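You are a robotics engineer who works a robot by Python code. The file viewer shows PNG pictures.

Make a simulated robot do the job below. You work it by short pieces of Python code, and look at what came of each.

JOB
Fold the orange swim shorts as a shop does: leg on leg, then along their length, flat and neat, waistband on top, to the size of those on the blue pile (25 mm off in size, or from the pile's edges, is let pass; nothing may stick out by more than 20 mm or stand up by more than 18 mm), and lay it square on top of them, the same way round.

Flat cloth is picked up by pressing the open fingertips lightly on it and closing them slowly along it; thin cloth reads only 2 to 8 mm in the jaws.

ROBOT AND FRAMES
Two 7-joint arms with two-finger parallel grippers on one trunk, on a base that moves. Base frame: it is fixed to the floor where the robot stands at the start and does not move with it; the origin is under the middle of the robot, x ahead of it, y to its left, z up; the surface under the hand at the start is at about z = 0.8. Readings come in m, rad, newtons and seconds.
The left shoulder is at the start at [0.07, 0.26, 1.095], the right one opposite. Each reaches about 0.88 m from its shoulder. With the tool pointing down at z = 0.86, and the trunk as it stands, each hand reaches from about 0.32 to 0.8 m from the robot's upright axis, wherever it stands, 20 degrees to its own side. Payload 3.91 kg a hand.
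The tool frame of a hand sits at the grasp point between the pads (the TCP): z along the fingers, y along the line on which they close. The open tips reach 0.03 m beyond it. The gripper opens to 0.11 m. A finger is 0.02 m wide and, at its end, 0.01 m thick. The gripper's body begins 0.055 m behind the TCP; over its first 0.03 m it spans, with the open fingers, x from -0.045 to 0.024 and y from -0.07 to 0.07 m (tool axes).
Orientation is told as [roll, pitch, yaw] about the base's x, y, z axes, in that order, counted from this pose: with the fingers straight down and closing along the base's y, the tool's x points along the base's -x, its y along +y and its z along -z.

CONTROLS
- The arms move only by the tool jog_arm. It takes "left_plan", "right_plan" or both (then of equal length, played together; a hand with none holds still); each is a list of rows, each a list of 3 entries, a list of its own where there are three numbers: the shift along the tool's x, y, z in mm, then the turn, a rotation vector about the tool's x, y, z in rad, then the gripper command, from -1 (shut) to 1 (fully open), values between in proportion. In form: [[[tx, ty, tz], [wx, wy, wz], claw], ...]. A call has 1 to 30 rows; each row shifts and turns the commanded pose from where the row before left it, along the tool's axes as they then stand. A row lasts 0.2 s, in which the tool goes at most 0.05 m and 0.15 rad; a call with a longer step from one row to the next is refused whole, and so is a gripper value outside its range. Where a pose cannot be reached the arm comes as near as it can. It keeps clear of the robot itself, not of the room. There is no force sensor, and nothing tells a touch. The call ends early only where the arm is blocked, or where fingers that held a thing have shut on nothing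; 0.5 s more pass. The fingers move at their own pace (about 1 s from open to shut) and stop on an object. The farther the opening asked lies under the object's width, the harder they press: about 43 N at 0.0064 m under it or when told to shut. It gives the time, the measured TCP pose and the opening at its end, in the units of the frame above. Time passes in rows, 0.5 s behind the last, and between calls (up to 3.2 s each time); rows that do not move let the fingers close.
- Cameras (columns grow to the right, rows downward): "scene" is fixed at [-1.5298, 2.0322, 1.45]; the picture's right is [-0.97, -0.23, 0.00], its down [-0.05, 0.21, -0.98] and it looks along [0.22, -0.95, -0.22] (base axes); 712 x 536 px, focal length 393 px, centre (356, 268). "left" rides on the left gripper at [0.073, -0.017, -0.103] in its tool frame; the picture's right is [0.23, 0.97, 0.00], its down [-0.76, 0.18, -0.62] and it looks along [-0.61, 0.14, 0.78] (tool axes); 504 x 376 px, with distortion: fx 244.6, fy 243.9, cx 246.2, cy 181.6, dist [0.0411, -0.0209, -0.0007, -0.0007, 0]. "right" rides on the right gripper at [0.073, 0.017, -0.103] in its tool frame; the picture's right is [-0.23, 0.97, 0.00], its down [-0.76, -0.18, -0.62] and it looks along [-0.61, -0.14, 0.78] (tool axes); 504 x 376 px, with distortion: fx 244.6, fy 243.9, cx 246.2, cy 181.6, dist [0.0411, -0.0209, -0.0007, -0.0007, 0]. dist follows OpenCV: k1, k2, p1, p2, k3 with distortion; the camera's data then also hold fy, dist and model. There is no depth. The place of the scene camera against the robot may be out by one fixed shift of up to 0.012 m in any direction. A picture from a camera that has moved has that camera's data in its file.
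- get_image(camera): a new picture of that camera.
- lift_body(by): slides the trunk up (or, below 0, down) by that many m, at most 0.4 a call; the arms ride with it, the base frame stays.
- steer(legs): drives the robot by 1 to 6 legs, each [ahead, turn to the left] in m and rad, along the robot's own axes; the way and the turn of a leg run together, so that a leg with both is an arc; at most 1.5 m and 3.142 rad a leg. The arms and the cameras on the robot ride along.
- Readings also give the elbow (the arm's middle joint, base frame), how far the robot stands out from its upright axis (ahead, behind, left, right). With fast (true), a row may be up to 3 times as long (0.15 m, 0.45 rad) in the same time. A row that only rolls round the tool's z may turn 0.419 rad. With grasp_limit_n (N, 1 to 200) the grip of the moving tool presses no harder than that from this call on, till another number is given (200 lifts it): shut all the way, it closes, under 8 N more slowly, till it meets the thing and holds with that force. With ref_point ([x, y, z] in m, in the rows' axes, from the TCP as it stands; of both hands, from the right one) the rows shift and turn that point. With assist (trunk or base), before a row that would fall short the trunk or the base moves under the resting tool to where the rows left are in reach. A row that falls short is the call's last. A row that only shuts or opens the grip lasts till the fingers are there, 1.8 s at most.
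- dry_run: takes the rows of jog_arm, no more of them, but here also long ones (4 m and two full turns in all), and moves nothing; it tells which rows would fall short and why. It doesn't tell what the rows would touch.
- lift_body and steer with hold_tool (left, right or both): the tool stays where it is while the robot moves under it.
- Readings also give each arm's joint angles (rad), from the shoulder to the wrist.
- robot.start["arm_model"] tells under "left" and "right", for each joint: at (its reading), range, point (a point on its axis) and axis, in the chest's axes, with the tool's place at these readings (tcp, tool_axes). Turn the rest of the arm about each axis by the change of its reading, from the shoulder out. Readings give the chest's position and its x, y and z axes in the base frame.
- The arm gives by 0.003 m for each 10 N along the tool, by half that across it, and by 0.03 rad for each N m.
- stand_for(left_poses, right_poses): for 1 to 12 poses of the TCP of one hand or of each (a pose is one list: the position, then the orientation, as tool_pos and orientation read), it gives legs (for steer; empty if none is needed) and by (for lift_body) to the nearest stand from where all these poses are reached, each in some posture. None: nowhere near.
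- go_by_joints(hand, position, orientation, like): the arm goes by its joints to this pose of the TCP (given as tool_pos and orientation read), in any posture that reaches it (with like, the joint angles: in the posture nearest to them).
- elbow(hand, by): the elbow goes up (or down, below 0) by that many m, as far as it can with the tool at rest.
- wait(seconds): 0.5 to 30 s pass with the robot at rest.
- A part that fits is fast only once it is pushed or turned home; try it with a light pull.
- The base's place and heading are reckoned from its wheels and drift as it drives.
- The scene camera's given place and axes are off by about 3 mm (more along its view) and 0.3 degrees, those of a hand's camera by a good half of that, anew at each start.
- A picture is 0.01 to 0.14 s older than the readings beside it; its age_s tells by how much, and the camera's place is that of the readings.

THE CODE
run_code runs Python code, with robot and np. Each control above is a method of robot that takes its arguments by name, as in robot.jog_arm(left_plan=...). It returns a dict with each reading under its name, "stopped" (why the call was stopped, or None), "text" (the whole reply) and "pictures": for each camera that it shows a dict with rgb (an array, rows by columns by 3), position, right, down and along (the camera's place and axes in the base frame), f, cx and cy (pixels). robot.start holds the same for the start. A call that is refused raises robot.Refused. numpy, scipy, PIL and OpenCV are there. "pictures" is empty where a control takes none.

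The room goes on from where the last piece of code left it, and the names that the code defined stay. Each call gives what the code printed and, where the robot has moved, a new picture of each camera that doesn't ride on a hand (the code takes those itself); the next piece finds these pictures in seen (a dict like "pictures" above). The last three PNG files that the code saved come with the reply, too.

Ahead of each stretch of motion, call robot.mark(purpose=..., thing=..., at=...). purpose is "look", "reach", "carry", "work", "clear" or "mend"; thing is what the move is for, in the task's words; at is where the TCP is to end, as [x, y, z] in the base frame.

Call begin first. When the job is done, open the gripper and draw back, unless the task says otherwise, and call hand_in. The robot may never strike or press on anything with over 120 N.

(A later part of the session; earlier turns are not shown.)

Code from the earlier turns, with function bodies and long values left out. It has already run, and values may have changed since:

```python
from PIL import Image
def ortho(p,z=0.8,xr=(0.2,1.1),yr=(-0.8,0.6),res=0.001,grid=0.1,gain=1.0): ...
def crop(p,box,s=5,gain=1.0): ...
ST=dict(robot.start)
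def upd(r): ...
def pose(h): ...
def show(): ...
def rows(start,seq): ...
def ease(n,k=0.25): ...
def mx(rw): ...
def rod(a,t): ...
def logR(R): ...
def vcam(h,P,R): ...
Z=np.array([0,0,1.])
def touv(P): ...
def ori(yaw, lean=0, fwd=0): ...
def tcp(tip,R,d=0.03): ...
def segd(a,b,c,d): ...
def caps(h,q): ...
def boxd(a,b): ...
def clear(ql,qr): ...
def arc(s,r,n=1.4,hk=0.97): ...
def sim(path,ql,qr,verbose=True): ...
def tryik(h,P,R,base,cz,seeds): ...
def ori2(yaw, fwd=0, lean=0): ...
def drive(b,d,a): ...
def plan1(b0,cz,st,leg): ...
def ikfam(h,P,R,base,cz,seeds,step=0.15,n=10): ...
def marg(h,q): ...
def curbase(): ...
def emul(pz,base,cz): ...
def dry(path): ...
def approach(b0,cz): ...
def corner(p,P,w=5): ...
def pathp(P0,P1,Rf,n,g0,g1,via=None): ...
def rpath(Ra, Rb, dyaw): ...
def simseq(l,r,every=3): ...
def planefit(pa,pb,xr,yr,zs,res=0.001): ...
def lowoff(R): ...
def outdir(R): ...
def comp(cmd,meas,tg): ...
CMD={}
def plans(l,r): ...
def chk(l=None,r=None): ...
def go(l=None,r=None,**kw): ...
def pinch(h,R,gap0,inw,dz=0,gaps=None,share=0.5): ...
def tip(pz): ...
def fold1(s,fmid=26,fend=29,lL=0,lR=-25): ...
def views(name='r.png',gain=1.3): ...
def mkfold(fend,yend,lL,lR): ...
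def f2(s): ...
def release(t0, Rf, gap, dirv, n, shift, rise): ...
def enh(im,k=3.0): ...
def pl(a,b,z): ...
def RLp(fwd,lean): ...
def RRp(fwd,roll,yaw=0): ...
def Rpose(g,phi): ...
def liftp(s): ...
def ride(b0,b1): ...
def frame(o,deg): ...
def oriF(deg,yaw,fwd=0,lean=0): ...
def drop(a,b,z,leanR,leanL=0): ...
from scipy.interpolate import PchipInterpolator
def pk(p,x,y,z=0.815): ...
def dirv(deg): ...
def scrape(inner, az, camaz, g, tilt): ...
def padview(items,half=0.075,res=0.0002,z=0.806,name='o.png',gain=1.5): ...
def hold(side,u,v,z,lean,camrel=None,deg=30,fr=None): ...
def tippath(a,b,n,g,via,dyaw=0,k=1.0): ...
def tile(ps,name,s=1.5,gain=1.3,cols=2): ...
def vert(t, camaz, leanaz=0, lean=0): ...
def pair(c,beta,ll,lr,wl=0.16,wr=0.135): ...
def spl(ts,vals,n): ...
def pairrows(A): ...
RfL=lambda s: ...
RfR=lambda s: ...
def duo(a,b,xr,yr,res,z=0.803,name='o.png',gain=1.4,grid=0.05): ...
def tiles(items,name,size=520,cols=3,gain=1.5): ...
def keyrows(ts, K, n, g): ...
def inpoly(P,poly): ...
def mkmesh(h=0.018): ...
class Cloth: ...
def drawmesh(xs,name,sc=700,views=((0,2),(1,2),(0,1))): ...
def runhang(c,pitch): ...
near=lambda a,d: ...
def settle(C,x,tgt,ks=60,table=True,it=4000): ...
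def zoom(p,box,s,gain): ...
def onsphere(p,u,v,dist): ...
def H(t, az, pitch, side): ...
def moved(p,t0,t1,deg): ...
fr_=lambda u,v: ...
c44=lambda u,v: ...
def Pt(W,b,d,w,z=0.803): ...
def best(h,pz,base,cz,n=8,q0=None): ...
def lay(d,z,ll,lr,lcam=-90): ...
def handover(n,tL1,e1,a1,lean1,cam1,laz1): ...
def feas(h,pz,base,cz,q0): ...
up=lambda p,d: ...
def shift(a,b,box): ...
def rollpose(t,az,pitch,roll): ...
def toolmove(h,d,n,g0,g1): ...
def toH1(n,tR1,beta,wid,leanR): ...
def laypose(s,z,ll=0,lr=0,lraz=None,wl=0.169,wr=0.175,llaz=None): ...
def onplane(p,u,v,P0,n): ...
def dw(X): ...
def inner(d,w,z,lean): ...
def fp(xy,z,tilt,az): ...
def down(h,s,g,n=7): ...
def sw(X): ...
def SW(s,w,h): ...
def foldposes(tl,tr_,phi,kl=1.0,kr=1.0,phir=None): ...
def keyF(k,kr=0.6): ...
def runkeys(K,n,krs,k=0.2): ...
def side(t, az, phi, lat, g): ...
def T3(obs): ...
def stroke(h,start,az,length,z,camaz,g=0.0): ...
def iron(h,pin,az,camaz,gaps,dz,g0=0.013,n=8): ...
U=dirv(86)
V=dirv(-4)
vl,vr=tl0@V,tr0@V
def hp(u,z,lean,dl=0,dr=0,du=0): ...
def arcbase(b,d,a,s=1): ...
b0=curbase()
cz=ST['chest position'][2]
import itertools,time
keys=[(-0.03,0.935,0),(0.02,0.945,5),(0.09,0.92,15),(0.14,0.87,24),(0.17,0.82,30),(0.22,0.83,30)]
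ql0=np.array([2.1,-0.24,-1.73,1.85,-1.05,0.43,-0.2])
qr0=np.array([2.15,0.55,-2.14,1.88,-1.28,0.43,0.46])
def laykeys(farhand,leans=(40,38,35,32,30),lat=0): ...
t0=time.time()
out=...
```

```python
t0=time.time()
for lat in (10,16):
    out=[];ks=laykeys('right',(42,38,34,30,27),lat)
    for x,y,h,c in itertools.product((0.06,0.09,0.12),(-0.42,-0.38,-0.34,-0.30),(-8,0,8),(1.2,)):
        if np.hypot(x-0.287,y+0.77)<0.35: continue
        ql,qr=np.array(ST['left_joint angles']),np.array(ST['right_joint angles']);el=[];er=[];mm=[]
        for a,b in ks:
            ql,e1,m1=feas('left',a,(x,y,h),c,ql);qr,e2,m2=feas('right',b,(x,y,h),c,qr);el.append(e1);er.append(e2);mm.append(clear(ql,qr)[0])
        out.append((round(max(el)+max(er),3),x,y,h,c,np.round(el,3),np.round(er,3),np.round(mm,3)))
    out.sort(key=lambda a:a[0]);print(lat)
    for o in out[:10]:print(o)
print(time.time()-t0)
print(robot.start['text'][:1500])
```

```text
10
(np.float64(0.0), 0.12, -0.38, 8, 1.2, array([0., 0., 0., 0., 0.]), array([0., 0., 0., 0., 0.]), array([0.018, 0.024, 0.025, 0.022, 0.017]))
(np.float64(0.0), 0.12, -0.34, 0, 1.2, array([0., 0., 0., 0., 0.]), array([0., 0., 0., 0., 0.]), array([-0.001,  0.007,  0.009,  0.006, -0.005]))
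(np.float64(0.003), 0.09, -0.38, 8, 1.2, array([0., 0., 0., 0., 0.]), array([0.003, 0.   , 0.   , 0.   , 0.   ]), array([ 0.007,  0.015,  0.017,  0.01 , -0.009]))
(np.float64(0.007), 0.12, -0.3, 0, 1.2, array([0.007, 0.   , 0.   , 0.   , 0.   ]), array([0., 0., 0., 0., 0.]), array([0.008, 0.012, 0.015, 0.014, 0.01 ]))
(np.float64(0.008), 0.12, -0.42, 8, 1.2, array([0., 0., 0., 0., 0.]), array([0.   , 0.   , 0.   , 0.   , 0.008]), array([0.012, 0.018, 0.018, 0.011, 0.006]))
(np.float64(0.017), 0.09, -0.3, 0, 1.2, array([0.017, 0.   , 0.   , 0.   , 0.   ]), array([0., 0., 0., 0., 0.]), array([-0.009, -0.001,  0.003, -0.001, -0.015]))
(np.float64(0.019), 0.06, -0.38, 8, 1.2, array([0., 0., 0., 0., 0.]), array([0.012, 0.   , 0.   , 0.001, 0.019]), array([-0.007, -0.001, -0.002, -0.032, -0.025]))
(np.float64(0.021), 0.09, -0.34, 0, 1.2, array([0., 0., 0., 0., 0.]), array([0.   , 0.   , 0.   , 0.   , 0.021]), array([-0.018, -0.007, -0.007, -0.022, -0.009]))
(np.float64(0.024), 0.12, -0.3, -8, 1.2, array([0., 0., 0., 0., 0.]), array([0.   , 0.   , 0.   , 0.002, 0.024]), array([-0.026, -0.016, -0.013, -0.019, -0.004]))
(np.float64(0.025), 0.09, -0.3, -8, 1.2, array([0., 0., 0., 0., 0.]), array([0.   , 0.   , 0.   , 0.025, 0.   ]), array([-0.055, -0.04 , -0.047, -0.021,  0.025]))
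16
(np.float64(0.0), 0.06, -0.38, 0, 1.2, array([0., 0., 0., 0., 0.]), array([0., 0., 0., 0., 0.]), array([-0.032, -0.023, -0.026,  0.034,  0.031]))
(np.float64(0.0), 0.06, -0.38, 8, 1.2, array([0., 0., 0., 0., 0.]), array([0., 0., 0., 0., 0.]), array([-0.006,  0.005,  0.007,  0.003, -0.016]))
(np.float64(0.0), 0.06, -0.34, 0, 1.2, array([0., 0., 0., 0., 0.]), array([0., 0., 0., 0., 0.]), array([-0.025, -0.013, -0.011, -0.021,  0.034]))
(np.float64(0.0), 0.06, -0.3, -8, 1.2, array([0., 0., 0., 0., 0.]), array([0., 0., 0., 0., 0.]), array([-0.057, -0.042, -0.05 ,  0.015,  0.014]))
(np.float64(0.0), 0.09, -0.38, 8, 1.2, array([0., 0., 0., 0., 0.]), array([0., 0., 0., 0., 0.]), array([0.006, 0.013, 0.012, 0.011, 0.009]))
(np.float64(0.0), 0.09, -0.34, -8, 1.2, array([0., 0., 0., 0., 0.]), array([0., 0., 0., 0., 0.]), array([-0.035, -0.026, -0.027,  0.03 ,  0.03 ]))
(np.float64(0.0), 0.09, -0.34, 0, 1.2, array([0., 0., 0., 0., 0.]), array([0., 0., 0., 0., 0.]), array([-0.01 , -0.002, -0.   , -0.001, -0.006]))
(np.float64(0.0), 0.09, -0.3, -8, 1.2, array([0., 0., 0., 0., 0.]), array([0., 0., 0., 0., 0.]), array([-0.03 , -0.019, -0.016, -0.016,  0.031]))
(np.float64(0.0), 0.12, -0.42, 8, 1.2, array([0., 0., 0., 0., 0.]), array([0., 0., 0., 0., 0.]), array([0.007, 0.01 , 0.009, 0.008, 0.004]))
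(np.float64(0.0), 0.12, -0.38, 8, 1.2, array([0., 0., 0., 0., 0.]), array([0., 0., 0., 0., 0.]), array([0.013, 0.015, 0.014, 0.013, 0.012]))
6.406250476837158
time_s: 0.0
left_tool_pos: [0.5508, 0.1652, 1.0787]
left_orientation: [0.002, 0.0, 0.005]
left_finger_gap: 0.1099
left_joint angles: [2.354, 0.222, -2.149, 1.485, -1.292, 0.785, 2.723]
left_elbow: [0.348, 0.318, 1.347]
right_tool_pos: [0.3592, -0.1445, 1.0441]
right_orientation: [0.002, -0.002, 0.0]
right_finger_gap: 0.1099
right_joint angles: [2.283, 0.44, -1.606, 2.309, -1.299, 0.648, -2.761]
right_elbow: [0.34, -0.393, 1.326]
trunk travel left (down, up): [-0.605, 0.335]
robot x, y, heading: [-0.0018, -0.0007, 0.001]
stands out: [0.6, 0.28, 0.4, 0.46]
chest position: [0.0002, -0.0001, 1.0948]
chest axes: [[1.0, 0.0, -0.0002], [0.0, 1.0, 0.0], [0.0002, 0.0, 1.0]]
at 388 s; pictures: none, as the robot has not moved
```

```python
t0=time.time()
qL=np.array([1.8,0.0,-2.2,1.0,-1.1,0.5,0.3]);qR=np.array([1.9,0.0,-1.95,1.75,-1.2,0.2,-0.1])
for lat in (0,8):
    out=[];ks=laykeys('left',(42,38,34,32,30),lat)
    for x,y,h,c in itertools.product((0.06,0.10,0.13),(-0.28,-0.23,-0.18,-0.13),(-15,-23,-31),(1.2,)):
        ql,qr=qL,qR;el=[];er=[];mm=[]
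        for a,b in ks:
            ql,e1,m1=feas('left',a,(x,y,h),c,ql);qr,e2,m2=feas('right',b,(x,y,h),c,qr);el.append(e1);er.append(e2);mm.append(clear(ql,qr)[0])
        out.append((round(max(el)+max(er),3),x,y,h,c,np.round(el,3),np.round(er,3),np.round(mm,3)))
    out.sort(key=lambda a:a[0]);print(lat)
    for o in out[:10]:print(o)
print('grip')
out=[]
ks=[(vert(U*u+V*0.515+Z*z,-4),vert(U*u+V*0.30+Z*z,-4)) for u,z in((0.035,0.8),(0.06,0.8),(0.12,0.9))]
for x,y,h in itertools.product((-0.15,-0.1,-0.05,0.0),(-0.15,-0.1,-0.05,0,0.05,0.1),(-20,-10,0,10)):
    if np.hypot(x-0.2,y-0.272)<0.35: continue
    ql,qr=qL,qR;el=[];er=[];mm=[]
    for a,b in ks:
        ql,e1,m1=feas('left',a,(x,y,h),cz,ql);qr,e2,m2=feas('right',b,(x,y,h),cz,qr);el.append(e1);er.append(e2);mm.append(clear(ql,qr)[0])
    out.append((round(max(el)+max(er),3),x,y,h,np.round(el,3),np.round(er,3),np.round(mm,3)))
out.sort(key=lambda a:a[0])
for o in out[:12]:print(o)
print(time.time()-t0)
```

```text
0
(np.float64(0.008), 0.13, -0.28, -15, 1.2, array([0., 0., 0., 0., 0.]), array([0.   , 0.   , 0.   , 0.   , 0.008]), array([0.061, 0.078, 0.078, 0.078, 0.079]))
(np.float64(0.012), 0.1, -0.28, -15, 1.2, array([0., 0., 0., 0., 0.]), array([0.   , 0.   , 0.   , 0.   , 0.012]), array([0.038, 0.058, 0.078, 0.078, 0.081]))
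(np.float64(0.013), 0.13, -0.13, -31, 1.2, array([0.013, 0.   , 0.   , 0.   , 0.   ]), array([0., 0., 0., 0., 0.]), array([0.059, 0.065, 0.078, 0.078, 0.078]))
(np.float64(0.014), 0.13, -0.23, -23, 1.2, array([0., 0., 0., 0., 0.]), array([0.   , 0.   , 0.   , 0.   , 0.014]), array([0.066, 0.078, 0.078, 0.078, 0.081]))
(np.float64(0.02), 0.13, -0.18, -31, 1.2, array([0., 0., 0., 0., 0.]), array([0.  , 0.  , 0.  , 0.  , 0.02]), array([0.069, 0.078, 0.078, 0.078, 0.085]))
(np.float64(0.021), 0.1, -0.23, -23, 1.2, array([0., 0., 0., 0., 0.]), array([0.   , 0.   , 0.   , 0.   , 0.021]), array([0.041, 0.07 , 0.078, 0.078, 0.085]))
(np.float64(0.028), 0.13, -0.23, -15, 1.2, array([0.028, 0.   , 0.   , 0.   , 0.   ]), array([0., 0., 0., 0., 0.]), array([0.07 , 0.058, 0.078, 0.078, 0.078]))
(np.float64(0.03), 0.1, -0.18, -31, 1.2, array([0., 0., 0., 0., 0.]), array([0.   , 0.   , 0.   , 0.003, 0.03 ]), array([0.044, 0.078, 0.078, 0.079, 0.09 ]))
(np.float64(0.043), 0.1, -0.18, -23, 1.2, array([0.043, 0.   , 0.   , 0.   , 0.   ]), array([0., 0., 0., 0., 0.]), array([0.057, 0.039, 0.063, 0.078, 0.078]))
(np.float64(0.055), 0.06, -0.28, -15, 1.2, array([0.034, 0.   , 0.   , 0.   , 0.   ]), array([0.   , 0.   , 0.   , 0.   , 0.021]), array([0.031, 0.018, 0.027, 0.049, 0.073]))
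8
(np.float64(0.0), 0.13, -0.18, -23, 1.2, array([0., 0., 0., 0., 0.]), array([0., 0., 0., 0., 0.]), array([0.029, 0.058, 0.058, 0.058, 0.058]))
(np.float64(0.0), 0.13, -0.13, -31, 1.2, array([0., 0., 0., 0., 0.]), array([0., 0., 0., 0., 0.]), array([0.029, 0.058, 0.058, 0.058, 0.058]))
(np.float64(0.008), 0.13, -0.28, -15, 1.2, array([0., 0., 0., 0., 0.]), array([0.   , 0.   , 0.   , 0.   , 0.008]), array([0.058, 0.058, 0.058, 0.058, 0.06 ]))
(np.float64(0.009), 0.13, -0.23, -15, 1.2, array([0.009, 0.   , 0.   , 0.   , 0.   ]), array([0., 0., 0., 0., 0.]), array([0.04 , 0.058, 0.058, 0.058, 0.058]))
(np.float64(0.012), 0.1, -0.28, -15, 1.2, array([0., 0., 0., 0., 0.]), array([0.   , 0.   , 0.   , 0.   , 0.012]), array([0.029, 0.058, 0.058, 0.058, 0.062]))
(np.float64(0.014), 0.13, -0.23, -23, 1.2, array([0., 0., 0., 0., 0.]), array([0.   , 0.   , 0.   , 0.   , 0.014]), array([0.058, 0.058, 0.058, 0.058, 0.062]))
(np.float64(0.02), 0.13, -0.18, -31, 1.2, array([0., 0., 0., 0., 0.]), array([0.  , 0.  , 0.  , 0.  , 0.02]), array([0.058, 0.058, 0.058, 0.058, 0.066]))
(np.float64(0.021), 0.1, -0.23, -23, 1.2, array([0., 0., 0., 0., 0.]), array([0.   , 0.   , 0.   , 0.   , 0.021]), array([0.034, 0.058, 0.058, 0.058, 0.065]))
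(np.float64(0.021), 0.1, -0.13, -31, 1.2, array([0.021, 0.   , 0.   , 0.   , 0.   ]), array([0., 0., 0., 0., 0.]), array([0.026, 0.033, 0.058, 0.058, 0.058]))
(np.float64(0.028), 0.06, -0.28, -15, 1.2, array([0.007, 0.   , 0.   , 0.   , 0.   ]), array([0.   , 0.   , 0.   , 0.   , 0.021]), array([0.014, 0.017, 0.045, 0.058, 0.066]))
grip
(np.float64(0.0), -0.15, 0.05, -10, array([0., 0., 0.]), array([0., 0., 0.]), array([0.006, 0.017, 0.037]))
(np.float64(0.0), -0.1, -0.1, 10, array([0., 0., 0.]), array([0., 0., 0.]), array([-0.011, -0.008, -0.009]))
(np.float64(0.0), -0.1, 0, 0, array([0., 0., 0.]), array([0., 0., 0.]), array([0.028, 0.035, 0.046]))
(np.float64(0.0), -0.1, 0.05, -10, array([0., 0., 0.]), array([0., 0., 0.]), array([0.065, 0.071, 0.078]))
(np.float64(0.0), -0.05, -0.1, 10, array([0., 0., 0.]), array([0., 0., 0.]), array([0.047, 0.048, 0.037]))
(np.float64(0.0), -0.05, -0.05, 10, array([0., 0., 0.]), array([0., 0., 0.]), array([0.037, 0.042, 0.046]))
(np.float64(0.0), -0.05, 0, 0, array([0., 0., 0.]), array([0., 0., 0.]), array([0.068, 0.073, 0.078]))
(np.float64(0.0), 0.0, -0.05, 10, array([0., 0., 0.]), array([0., 0., 0.]), array([0.043, 0.052, 0.072]))
(np.float64(0.002), -0.1, -0.05, 0, array([0., 0., 0.]), array([0.   , 0.   , 0.002]), array([0.044, 0.047, 0.036]))
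(np.float64(0.004), 0.0, -0.1, 10, array([0., 0., 0.]), array([0.   , 0.   , 0.004]), array([0.058, 0.065, 0.05 ]))
(np.float64(0.006), -0.1, 0.05, 0, array([0.006, 0.   , 0.   ]), array([0., 0., 0.]), array([0.011, 0.012, 0.037]))
(np.float64(0.006), -0.05, -0.05, 0, array([0., 0., 0.]), array([0.   , 0.   , 0.006]), array([0.077, 0.078, 0.065]))
9.161063432693481
at 388 s; pictures: none, as the robot has not moved
```

```python
def hp2(u,z,ll,lr,dl=0,dr=0,du=0):
    return vert(U*u+V*(vl+dl)+Z*z,-4,-94,ll),vert(U*(u+du)+V*(vr+dr)+Z*z,-4,-94,lr)
d,a=0.204,np.radians(39.5)
b1=arcbase(b0,d,a);print(b1,np.degrees(b1[2]))
mid=(-0.055,0.925,14,-16,0,0.01)
path=[('a%d'%i,b0,cz,*hp2(*k)) for i,k in enumerate([(-0.14,0.805,-4,-4,0,0),(-0.12,0.86,0,-8,0,0.008),(-0.09,0.90,6,-12,0,0.01),mid])]
path+=[('b%.1f'%s,arcbase(b0,d,a,s),cz,*hp2(*mid)) for s in (0.25,0.5,0.75,1)]
path+=[('c%d'%i,b1,cz,*hp2(u,z,ll,lr,0,0.012)) for i,(u,z,ll,lr) in enumerate([(-0.02,0.94,12,-6),(0.02,0.945,12,5),(0.09,0.92,18,15),(0.14,0.87,25,23),(0.178,0.822,30,28),(0.22,0.83,25,20),(0.24,0.9,15,10)])]
sim(path,ST['left_joint angles'],ST['right_joint angles'])
print(dry(path))
```

```text
(np.float64(0.001519284959213274), np.float64(-0.10354956223580107), np.float64(0.7884050545377601)) 45.172282171795146
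a0 L 0.000 0.00 [ 1.79 -0.13 -1.99  1.77 -1.16  0.14  0.14] R 0.000 0.00 [ 1.66 -0.08 -2.06  0.86 -1.17  0.42 -0.39] arm 0.058 chest 0.215
a1 L 0.000 0.00 [ 1.91 -0.01 -1.94  1.89 -1.12  0.21  0.14] R 0.000 0.00 [ 1.75 -0.09 -2.04  0.83 -1.18  0.51 -0.39] arm 0.083 chest 0.217
a2 L 0.000 0.00 [ 1.96  0.17 -1.88  1.99 -1.09  0.25  0.09] R 0.000 0.00 [ 1.81 -0.13 -2.06  0.79 -1.14  0.62 -0.36] arm 0.099 chest 0.224
a3 L 0.000 0.00 [ 1.95  0.39 -1.82  2.06 -1.07  0.27 -0.01] R 0.000 0.00 [ 1.84 -0.18 -2.09  0.72 -1.06  0.71 -0.31] arm 0.101 chest 0.230
b0.2 L 0.000 0.00 [ 1.95  0.19 -1.77  2.06 -1.03  0.27  0.03] R 0.000 0.00 [ 1.87  0.27 -1.86  1.42 -1.11  0.33 -0.  ] arm 0.101 chest 0.203
b0.5 L 0.000 0.00 [ 1.96 -0.01 -1.72  2.06 -1.    0.27  0.06] R 0.000 0.00 [ 1.92  0.6  -1.85  1.89 -1.13  0.18  0.27] arm 0.101 chest 0.146
b0.8 L 0.000 0.00 [ 1.99 -0.2  -1.66  2.04 -0.97  0.27  0.08] R 0.000 0.00 [ 2.    0.91 -1.86  2.29 -1.19  0.1   0.51] arm 0.101 chest 0.077
b1.0 L 0.003 0.01 [ 2.02 -0.38 -1.59  2.02 -0.95  0.27  0.09] R 0.024 0.05 [ 2.57  1.08 -2.55  2.49 -0.98  0.12  0.55] arm 0.055 chest 0.002
c0 L 0.000 0.00 [ 2.08 -0.32 -1.61  2.04 -0.94  0.33  0.06] R 0.000 0.00 [ 2.22  0.95 -2.    2.48 -1.27  0.24  0.8 ] arm 0.069 chest 0.023
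c1 L 0.000 0.00 [ 2.07 -0.22 -1.63  2.06 -0.95  0.35 -0.02] R 0.000 0.00 [ 2.2   0.68 -2.07  2.26 -1.27  0.39  0.78] arm 0.098 chest 0.054
c2 L 0.000 0.00 [ 1.92 -0.   -1.71  2.07 -0.97  0.33 -0.25] R 0.000 0.00 [ 2.11  0.37 -2.18  1.9  -1.26  0.52  0.66] arm 0.096 chest 0.116
c3 L 0.000 0.00 [ 1.73  0.16 -1.76  2.   -0.98  0.31 -0.52] R 0.000 0.00 [ 1.96  0.12 -2.29  1.54 -1.29  0.63  0.51] arm 0.096 chest 0.164
c4 L 0.000 0.00 [ 1.59  0.25 -1.78  1.87 -1.    0.33 -0.76] R 0.000 0.00 [ 1.8  -0.08 -2.43  1.17 -1.35  0.76  0.32] arm 0.096 chest 0.201
c5 L 0.000 0.00 [ 1.66  0.27 -1.82  1.84 -1.04  0.35 -0.81] R 0.000 0.00 [ 1.81 -0.07 -2.34  1.12 -1.32  0.69  0.33] arm 0.097 chest 0.225
c6 L 0.000 0.00 [ 1.89  0.23 -1.84  1.92 -1.07  0.4  -0.69] R 0.000 0.00 [ 1.96  0.06 -2.21  1.3  -1.26  0.62  0.44] arm 0.097 chest 0.225
right hand would fall short: row 8, 9 (row 8: joint 3, 4 at its end (1 is at the shoulder); short by 0.038 m and 0.052 rad; another posture of the arm reaches the last pose; with assist the robot looks for a place from which the rows are in reach)
at 388 s; pictures: scene
```

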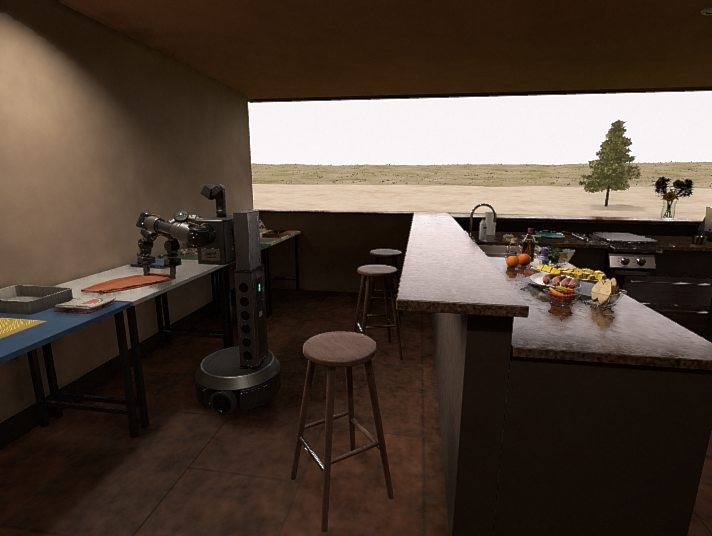

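```python
mid=(-0.055,0.925,14,-15,0,0.01)
keys=[mid]+[(u,z,ll,lr,0,0.012) for (u,z,ll,lr) in [(0.02,0.945,12,5),(0.09,0.92,18,15),(0.14,0.87,25,20),(0.178,0.822,30,25),(0.215,0.84,25,15)]]
ql0=np.array([1.99,-0.2,-1.66,2.04,-0.97,0.27,0.08]);qr0=np.array([2.,0.91,-1.86,2.29,-1.19,0.1,0.51])
out=[]
for x,y,h in itertools.product((-0.07,-0.05,-0.03,-0.01),(-0.12,-0.10,-0.08,-0.06),(32,36,40,44)):
    ql,qr=ql0,qr0;el=[];er=[];q4=0;q2=0
    for i,k in enumerate(keys):
        a,b=hp2(*k)
        ql,e1,m1=feas('left',a,(x,y,h),cz,ql);qr,e2,m2=feas('right',b,(x,y,h),cz,qr);el.append(e1);er.append(e2)
        if i==0:q4=qr[3];q2=ql[1]
    out.append((round(max(el)+max(er),3),x,y,h,np.round(el,3),np.round(er,3),round(q4,2),round(q2,2),qr.round(2)))
out.sort(key=lambda a:a[0])
for o in out[:16]:print(*o)
```

```text
0.0 -0.05 -0.12 44 [0. 0. 0. 0. 0. 0.] [0. 0. 0. 0. 0. 0.] 2.4 -0.37 [ 1.79 -0.06 -2.37  0.92 -1.32  0.71  0.15]
0.0 -0.03 -0.12 44 [0. 0. 0. 0. 0. 0.] [0. 0. 0. 0. 0. 0.] 2.48 -0.36 [ 1.81 -0.05 -2.32  1.02 -1.31  0.67  0.24]
0.0 -0.03 -0.1 40 [0. 0. 0. 0. 0. 0.] [0. 0. 0. 0. 0. 0.] 2.44 -0.35 [ 1.81 -0.11 -2.32  1.01 -1.31  0.67  0.22]
0.0 -0.03 -0.08 36 [0. 0. 0. 0. 0. 0.] [0. 0. 0. 0. 0. 0.] 2.41 -0.35 [ 1.81 -0.16 -2.32  0.99 -1.3   0.68  0.19]
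0.0 -0.03 -0.06 32 [0. 0. 0. 0. 0. 0.] [0. 0. 0. 0. 0. 0.] 2.37 -0.35 [ 1.81 -0.22 -2.33  0.98 -1.3   0.69  0.16]
0.0 -0.01 -0.12 40 [0. 0. 0. 0. 0. 0.] [0. 0. 0. 0. 0. 0.] 2.48 -0.29 [ 1.8  -0.18 -2.34  0.96 -1.3   0.72  0.24]
0.0 -0.01 -0.1 36 [0. 0. 0. 0. 0. 0.] [0. 0. 0. 0. 0. 0.] 2.45 -0.3 [ 1.81 -0.23 -2.35  0.95 -1.29  0.73  0.21]
0.0 -0.01 -0.08 36 [0. 0. 0. 0. 0. 0.] [0. 0. 0. 0. 0. 0.] 2.48 -0.35 [ 1.83 -0.15 -2.28  1.09 -1.29  0.65  0.27]
0.0 -0.01 -0.06 32 [0. 0. 0. 0. 0. 0.] [0. 0. 0. 0. 0. 0.] 2.44 -0.35 [ 1.83 -0.2  -2.27  1.07 -1.29  0.65  0.24]
0.001 -0.05 -0.1 40 [0. 0. 0. 0. 0. 0.] [0.    0.    0.    0.    0.001 0.   ] 2.37 -0.37 [ 1.79 -0.13 -2.38  0.91 -1.32  0.73  0.13]
0.001 -0.01 -0.08 32 [0. 0. 0. 0. 0. 0.] [0.    0.    0.    0.    0.001 0.   ] 2.41 -0.3 [ 1.81 -0.29 -2.35  0.94 -1.29  0.74  0.19]
0.002 -0.01 -0.1 40 [0. 0. 0. 0. 0. 0.] [0.002 0.    0.    0.    0.    0.   ] 2.49 -0.34 [ 1.82 -0.1  -2.28  1.1  -1.29  0.64  0.3 ]
0.003 -0.05 -0.08 36 [0. 0. 0. 0. 0. 0.] [0.    0.    0.    0.    0.003 0.   ] 2.33 -0.36 [ 1.79 -0.19 -2.39  0.89 -1.31  0.74  0.1 ]
0.005 -0.05 -0.06 32 [0. 0. 0. 0. 0. 0.] [0.    0.    0.    0.    0.005 0.   ] 2.29 -0.36 [ 1.79 -0.25 -2.4   0.87 -1.3   0.76  0.08]
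0.006 -0.03 -0.12 40 [0. 0. 0. 0. 0. 0.] [0.    0.    0.    0.    0.006 0.   ] 2.41 -0.3 [ 1.79 -0.2  -2.42  0.86 -1.29  0.79  0.16]
0.007 -0.03 -0.1 36 [0. 0. 0. 0. 0. 0.] [0.    0.    0.    0.    0.007 0.   ] 2.38 -0.3 [ 1.79 -0.26 -2.43  0.85 -1.28  0.8   0.14]
at 388 s; pictures: none, as the robot has not moved
```

```python
from scipy.optimize import least_squares
def legs2(b,t,d1):
    def f(p):
        e=arcbase(arcbase(b,d1,p[0]),p[1],p[2]);return [e[0]-t[0],e[1]-t[1],0.3*(e[2]-np.radians(t[2]))]
    p=least_squares(f,[0.2,0.1,0.2]).x;return [[d1,float(p[0])],[float(p[1]),float(p[2])]]
def along(b,legs,n=3):
    out=[]
    for d,a in legs:
        out+=[arcbase(b,d,a,s) for s in np.linspace(0,1,n+1)[1:]];b=out[-1]
    return out
legs=legs2(b0,(-0.038,-0.105,39.5),0.07);print(legs)
bs=along(b0,legs);b1=bs[-1]
path=[('a%d'%i,b0,cz,*hp2(*k)) for i,k in enumerate([(-0.14,0.805,-4,-4,0,0),(-0.12,0.86,0,-8,0,0.008),(-0.09,0.90,6,-12,0,0.01),mid])]
path+=[('b',b,cz,*hp2(*mid)) for b in bs]
path+=[('c%d'%i,b1,cz,*hp2(*k)) for i,k in enumerate(keys[1:])]
sim(path,ST['left_joint angles'],ST['right_joint angles'])
print(dry(path))
def hrows(K,n,ts=None):
    K=np.array(K,float)
    if ts is None: ts=np.r_[0,np.cumsum(np.hypot(np.diff(K[:,0]),np.diff(K[:,1])))]
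    f=PchipInterpolator(ts,K);l=[];r=[]
    for s in ease(n):
        a,b=hp2(*f(s*ts[-1]));l.append((*a,-1));r.append((*b,-1))
    return l,r
K=[(-0.139,0.803,-4.6,-4.6,0,0),(-0.134,0.83,-3,-6,0,0.003),(-0.12,0.862,0,-8,0,0.008),(-0.09,0.90,6,-12,0,0.01),mid]
l,r=hrows(K,10)
print(mx(rows(CMD['left'],l)),mx(rows(CMD['right'],r)));chk(l,r)
```

```text
[[0.07, 0.5351218364472167], [0.0970162804069145, 0.05528321809054343]]
a0 L 0.000 0.00 [ 1.79 -0.13 -1.99  1.77 -1.16  0.14  0.14] R 0.000 0.00 [ 1.66 -0.08 -2.06  0.86 -1.17  0.42 -0.39] arm 0.058 chest 0.215
a1 L 0.000 0.00 [ 1.91 -0.01 -1.94  1.89 -1.12  0.21  0.14] R 0.000 0.00 [ 1.75 -0.09 -2.04  0.83 -1.18  0.51 -0.39] arm 0.083 chest 0.217
a2 L 0.000 0.00 [ 1.96  0.17 -1.88  1.99 -1.09  0.25  0.09] R 0.000 0.00 [ 1.81 -0.13 -2.06  0.79 -1.14  0.62 -0.36] arm 0.099 chest 0.224
a3 L 0.000 0.00 [ 1.95  0.39 -1.82  2.06 -1.07  0.27 -0.01] R 0.000 0.00 [ 1.84 -0.21 -2.13  0.7  -1.06  0.75 -0.3 ] arm 0.101 chest 0.228
b L 0.000 0.00 [ 1.94  0.18 -1.79  1.95 -1.04  0.31 -0.07] R 0.000 0.00 [ 1.86  0.22 -1.9   1.26 -1.13  0.39 -0.1 ] arm 0.101 chest 0.227
b L 0.000 0.00 [ 1.95 -0.02 -1.77  1.84 -1.02  0.35 -0.14] R 0.000 0.00 [ 1.91  0.55 -1.89  1.65 -1.14  0.26  0.1 ] arm 0.101 chest 0.199
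b L 0.000 0.00 [ 1.96 -0.22 -1.74  1.73 -1.    0.4  -0.21] R 0.000 0.00 [ 1.97  0.87 -1.89  1.96 -1.2   0.17  0.25] arm 0.101 chest 0.153
b L 0.000 0.00 [ 1.97 -0.25 -1.71  1.81 -0.99  0.36 -0.12] R 0.000 0.00 [ 2.    0.95 -1.89  2.11 -1.22  0.15  0.33] arm 0.101 chest 0.118
b L 0.000 0.00 [ 1.99 -0.29 -1.68  1.87 -0.97  0.33 -0.03] R 0.000 0.00 [ 2.02  1.02 -1.88  2.26 -1.24  0.13  0.42] arm 0.101 chest 0.083
b L 0.000 0.00 [ 2.01 -0.34 -1.64  1.93 -0.95  0.3   0.06] R 0.000 0.00 [ 2.06  1.1  -1.87  2.4  -1.27  0.12  0.51] arm 0.092 chest 0.047
c0 L 0.000 0.00 [ 2.05 -0.17 -1.67  1.99 -0.98  0.37 -0.05] R 0.000 0.00 [ 2.17  0.57 -2.1   2.02 -1.27  0.41  0.55] arm 0.098 chest 0.096
c1 L 0.000 0.00 [ 1.91  0.05 -1.73  2.01 -0.98  0.34 -0.27] R 0.000 0.00 [ 2.08  0.23 -2.23  1.65 -1.27  0.58  0.44] arm 0.096 chest 0.152
c2 L 0.000 0.00 [ 1.73  0.21 -1.77  1.94 -0.99  0.32 -0.52] R 0.000 0.00 [ 1.92  0.01 -2.32  1.3  -1.31  0.67  0.3 ] arm 0.097 chest 0.196
c3 L 0.000 0.00 [ 1.58  0.3  -1.78  1.82 -1.    0.34 -0.76] R 0.000 0.00 [ 1.71 -0.25 -2.55  0.78 -1.45  0.87 -0.01] arm 0.087 chest 0.230
c4 L 0.000 0.00 [ 1.67  0.32 -1.81  1.81 -1.04  0.36 -0.78] R 0.000 0.00 [ 1.79 -0.15 -2.37  0.91 -1.31  0.73  0.15] arm 0.099 chest 0.238
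every row is in reach
(np.float64(19.810469403827867), np.float64(0.05684)) (np.float64(18.843948126653288), np.float64(0.02861))
every row is in reach
at 388 s; pictures: scene
```

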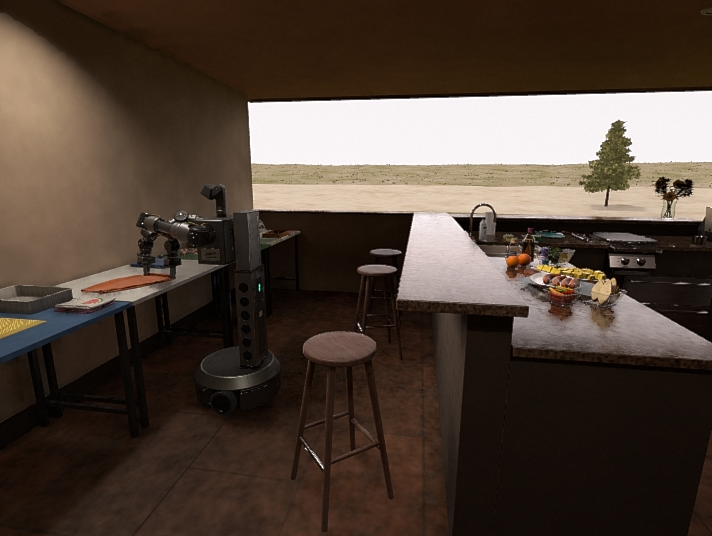

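```python
robot.mark(purpose='work',thing='orange swim shorts (fold along their length)',at=[float(v) for v in l[-1][0]])
go(l,r)
L,R,S=views();L86,R86,S86=L,R,S
show()
```

```text
left meas-cmd mm [ 1.318 -0.344  0.791] rot [ 0.003 -0.002  0.003]
right meas-cmd mm [-1.822  0.71  -0.878] rot [-0.001  0.005  0.005]
left [0.2544, -0.0659, 0.9549] [0.241, 0.002, 3.075] gap 0.0046 q [1.936, 0.382, -1.798, 2.046, -1.089, 0.271, -0.016] el [0.19, 0.223, 1.256]
right [0.48, -0.0959, 0.9531] [-0.26, -0.005, 3.077] gap 0.0046 q [1.862, -0.201, -2.199, 0.744, -0.969, 0.789, -0.232] el [0.258, -0.306, 1.221]
base [-0.1791, -0.1894, 0.099] chest [-0.1813, -0.1889, 1.1335] t 390.5 stopped None
at 391 s; pictures: scene, r.png, s.png
```

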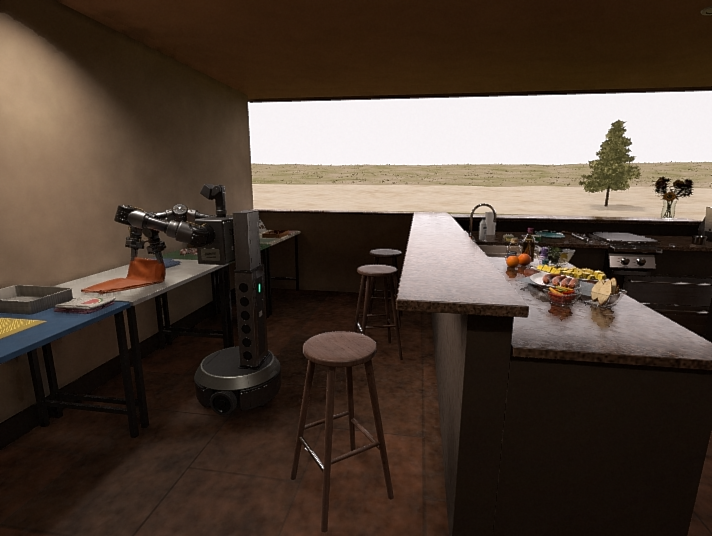

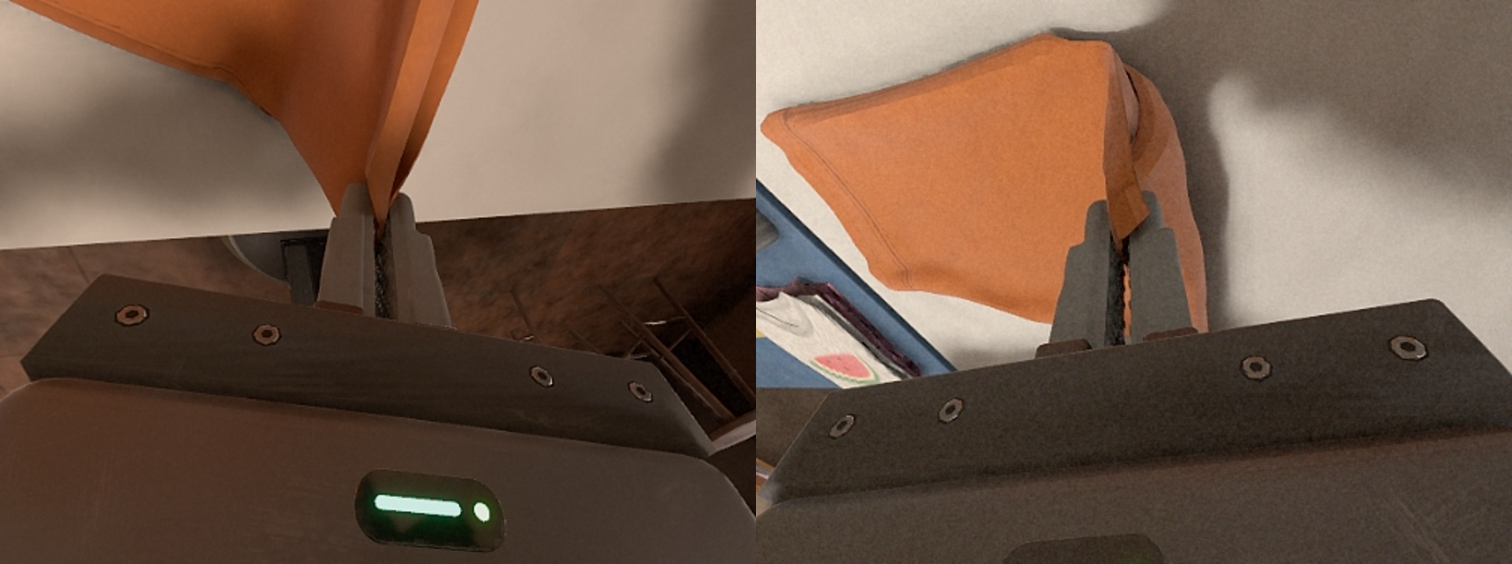

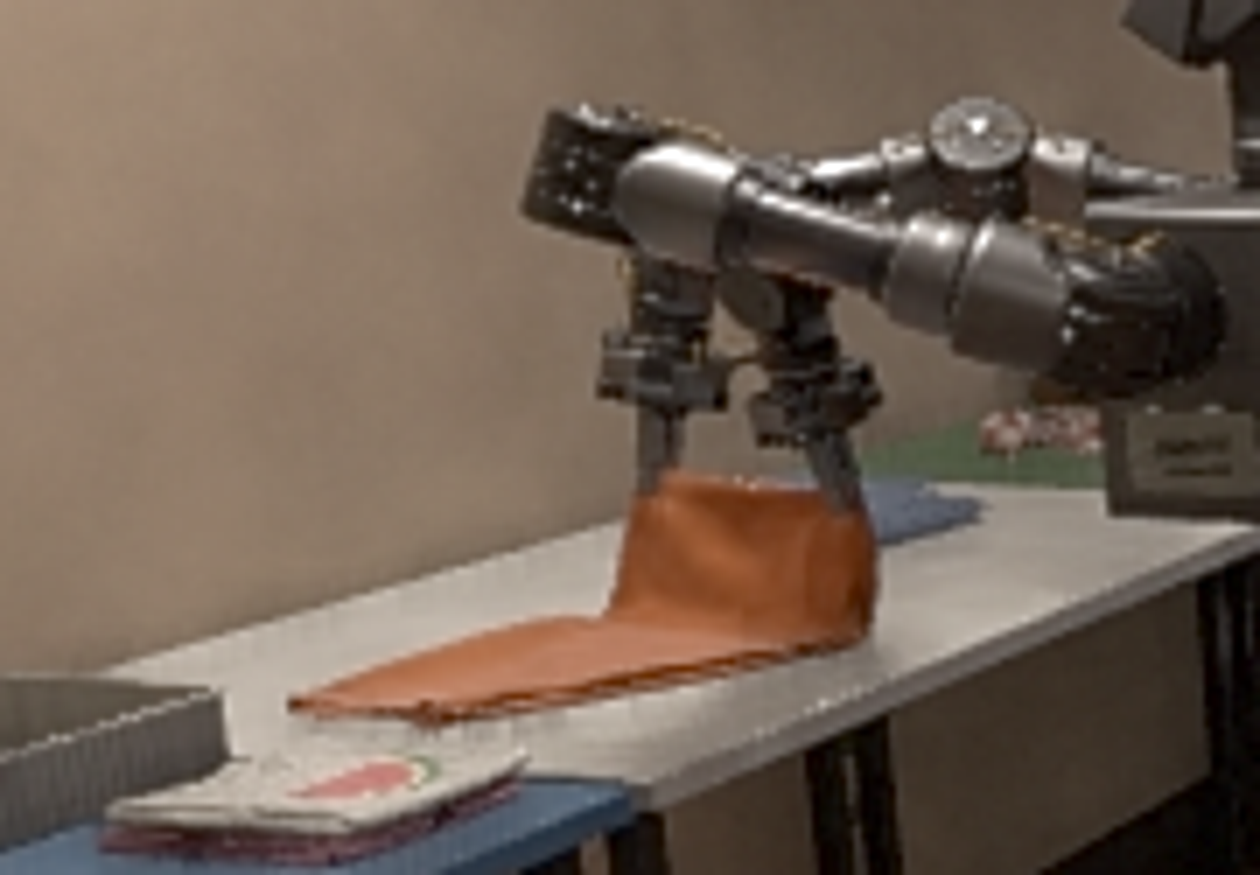

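```python
a=crop(L,(170,0,340,190),4,1.6);b=crop(R,(170,0,340,230),4,1.6);W=Image.new('RGB',(a.width*2,b.height));W.paste(a,(0,0));W.paste(b,(a.width,0));W.save('z.png')
ortho(R,0.806,(0.2,0.65),(-0.2,0.33),0.0006,0.05,1.3).save('o.png')
```

```text
at 391 s; pictures: z.png, o.png
```

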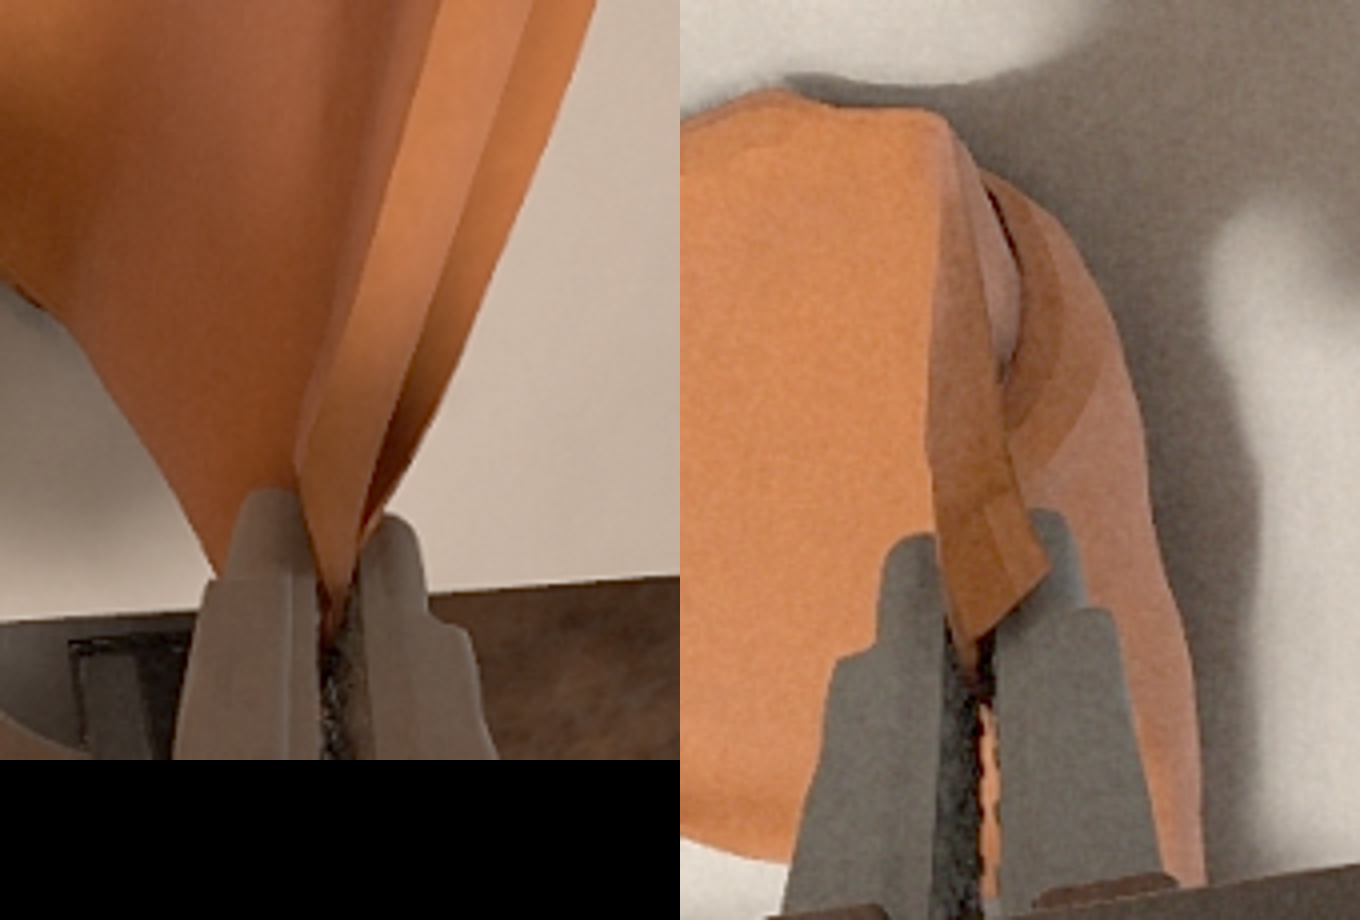

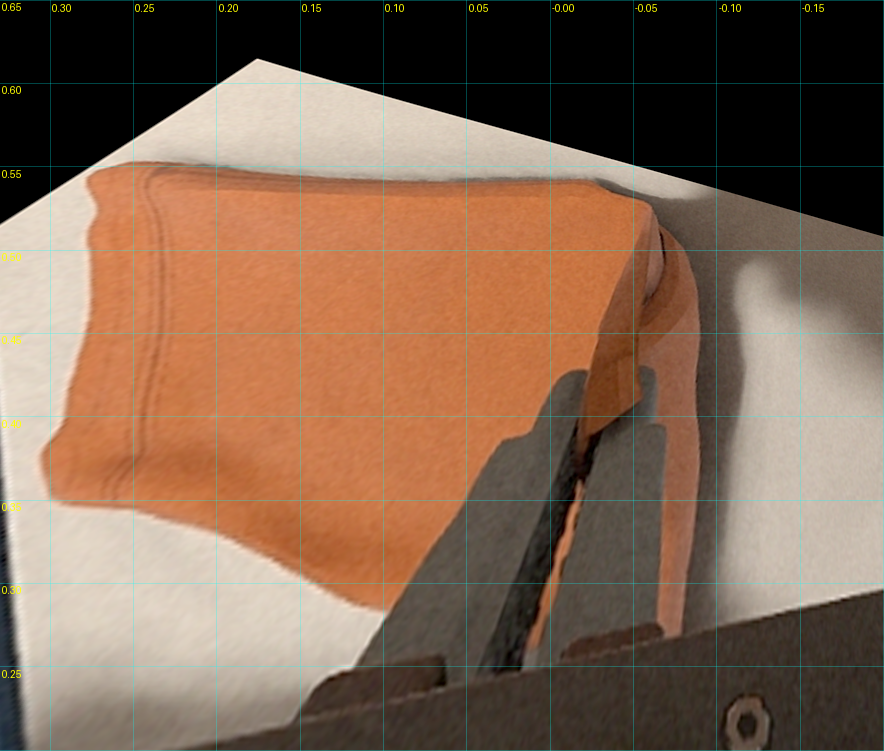

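```python
a,b=hp2(-0.053,0.925,14,-15,0.002,0.005)
go([(*a,-1)],[(*b,-1)])
robot.mark(purpose='work',thing='orange swim shorts (fold along their length)',at=[float(v) for v in a[0]])
res=upd(robot.steer(legs=[[float(d),float(a_)] for d,a_ in legs],hold_tool='both'))
print(res['stopped'],res['text'][:300] if res['stopped'] else '')
for h in CMD: print(h,(pose(h)[0]-CMD[h][0])*1000,logR(pose(h)[1]@CMD[h][1].T));CMD[h]=pose(h)
L,R,S=views();L87,R87,S87=L,R,S
show()
```

```text
left meas-cmd mm [ 0.483  0.001 -0.309] rot [0.006 0.003 0.002]
right meas-cmd mm [-0.574  0.466 -0.078] rot [-0.002  0.     0.003]
None 
left [ 1.583 -0.499  0.091] [ 0.005 -0.    -0.005]
right [ 0.526 -1.734 -0.578] [-0.002 -0.002  0.002]
left [0.2568, -0.0642, 0.9542] [0.239, 0.0, 3.067] gap 0.0043 q [1.962, -0.339, -1.604, 1.906, -1.038, 0.295, 0.021] el [0.196, 0.225, 1.264]
right [0.4775, -0.096, 0.9534] [-0.26, 0.002, 3.074] gap 0.0046 q [2.11, 1.08, -1.944, 2.403, -1.229, 0.119, 0.517] el [0.522, -0.394, 1.227]
base [-0.0416, -0.1049, 0.685] chest [-0.0399, -0.1047, 1.1325] t 398.7 stopped None
at 399 s; pictures: scene, r.png, s.png
```

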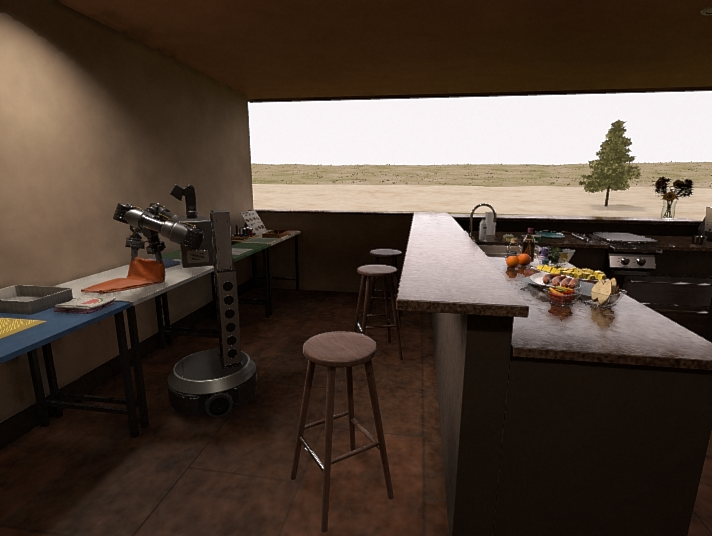

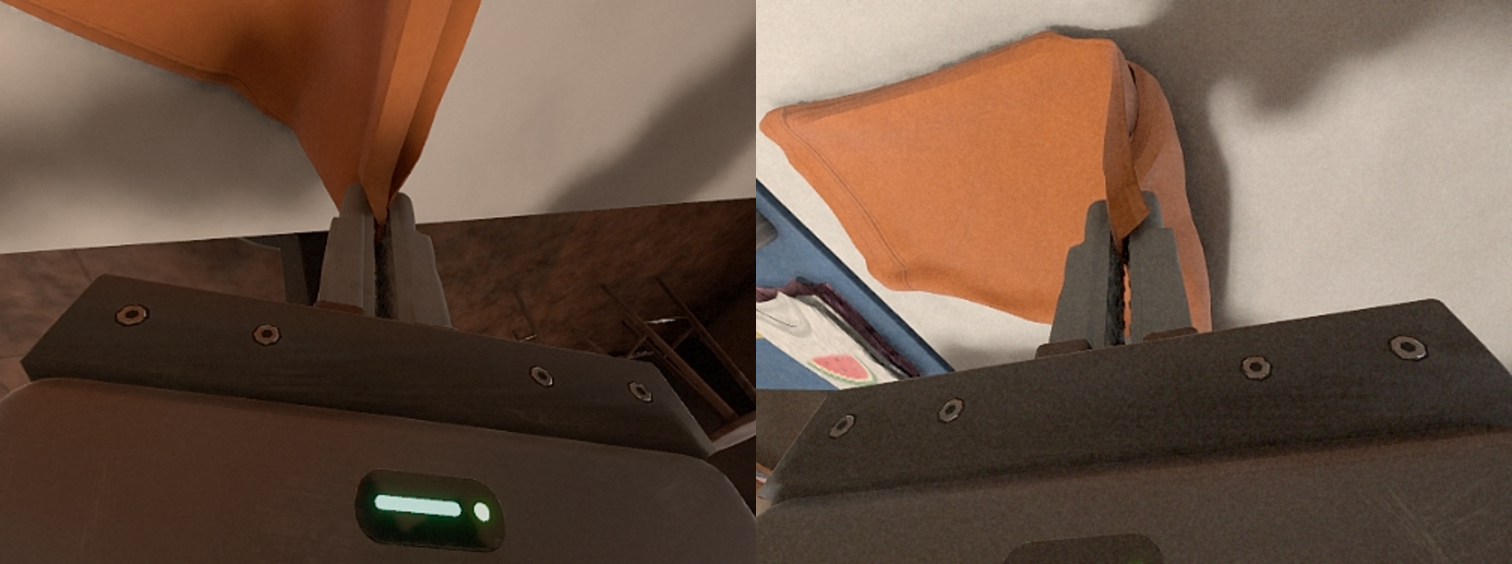

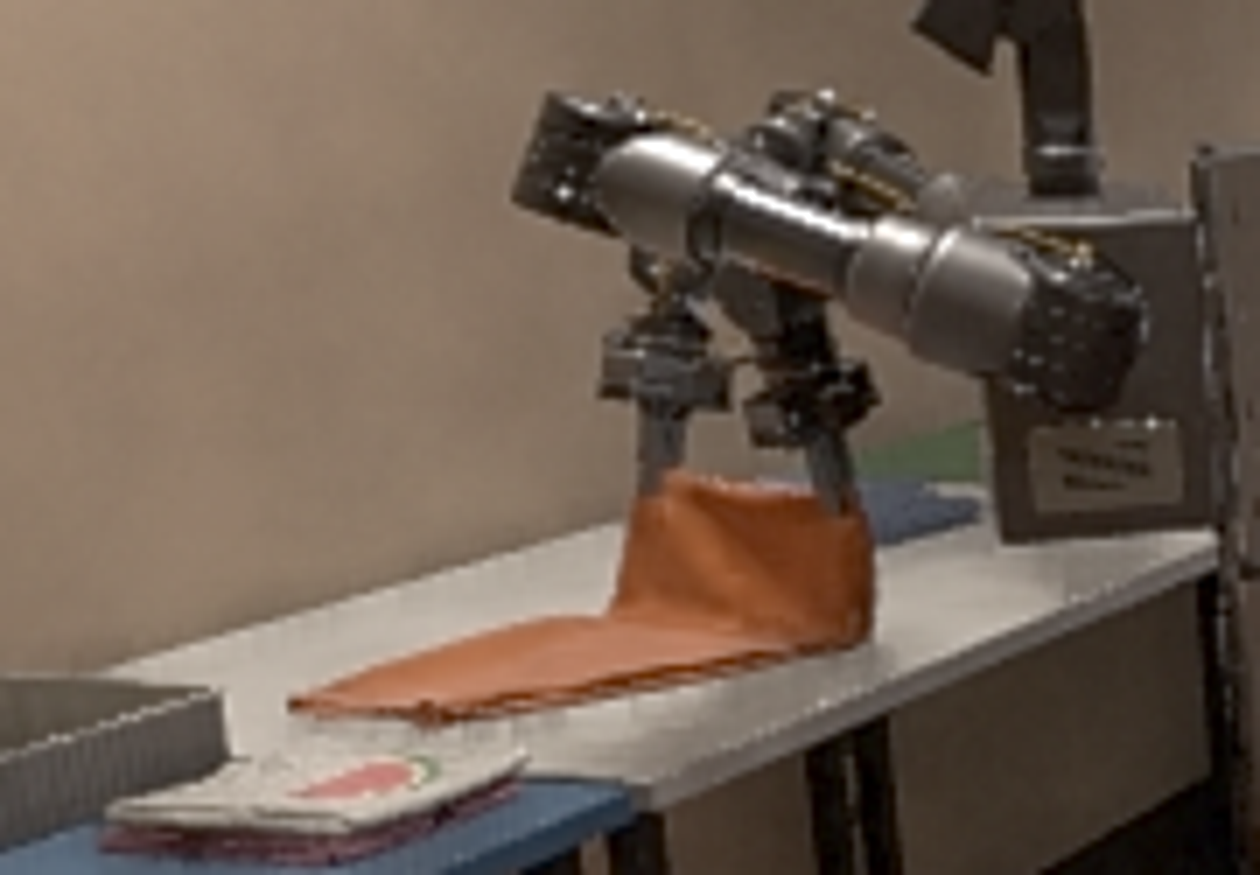

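```python
K=[(-0.053,0.925,14,-15,0.002,0.005),(0.02,0.944,12,0,0.001,0.006),(0.085,0.922,17,13,0,0.006),(0.135,0.875,24,20,0,0.006),(0.163,0.84,28,23,0,0.006)]
l,r=hrows(K,14)
print(mx(rows(CMD['left'],l)),mx(rows(CMD['right'],r)))
robot.mark(purpose='work',thing='orange swim shorts (fold along their length)',at=[float(v) for v in l[-1][0]])
if chk(l,r): go(l,r)
L,R,S=views();L88,R88,S88=L,R,S
duo(L,R,(0.18,0.62),(-0.1,0.33),0.0006,z=0.812,name='o.png')
show()
```

```text
(np.float64(24.36216876634755), np.float64(0.04219)) (np.float64(25.459680143316806), np.float64(0.08112))
every row is in reach
left meas-cmd mm [ 0.335  0.177 -0.188] rot [ 0.001 -0.004 -0.002]
right meas-cmd mm [ 0.002  0.023 -0.315] rot [ 0.003 -0.    -0.002]
left [0.2691, 0.1589, 0.8663] [0.487, 0.004, 3.07] gap 0.0046 q [1.676, 0.258, -1.834, 1.88, -0.93, 0.335, -0.648] el [0.095, 0.429, 1.164]
right [0.4944, 0.1406, 0.8673] [0.398, 0.0, 3.07] gap 0.0046 q [1.84, -0.133, -2.449, 1.091, -1.3, 0.778, 0.222] el [0.417, 0.024, 1.209]
base [-0.0416, -0.1049, 0.685] chest [-0.0397, -0.1044, 1.1328] t 402.1 stopped None
at 402 s; pictures: scene, r.png, s.png, o.png
```

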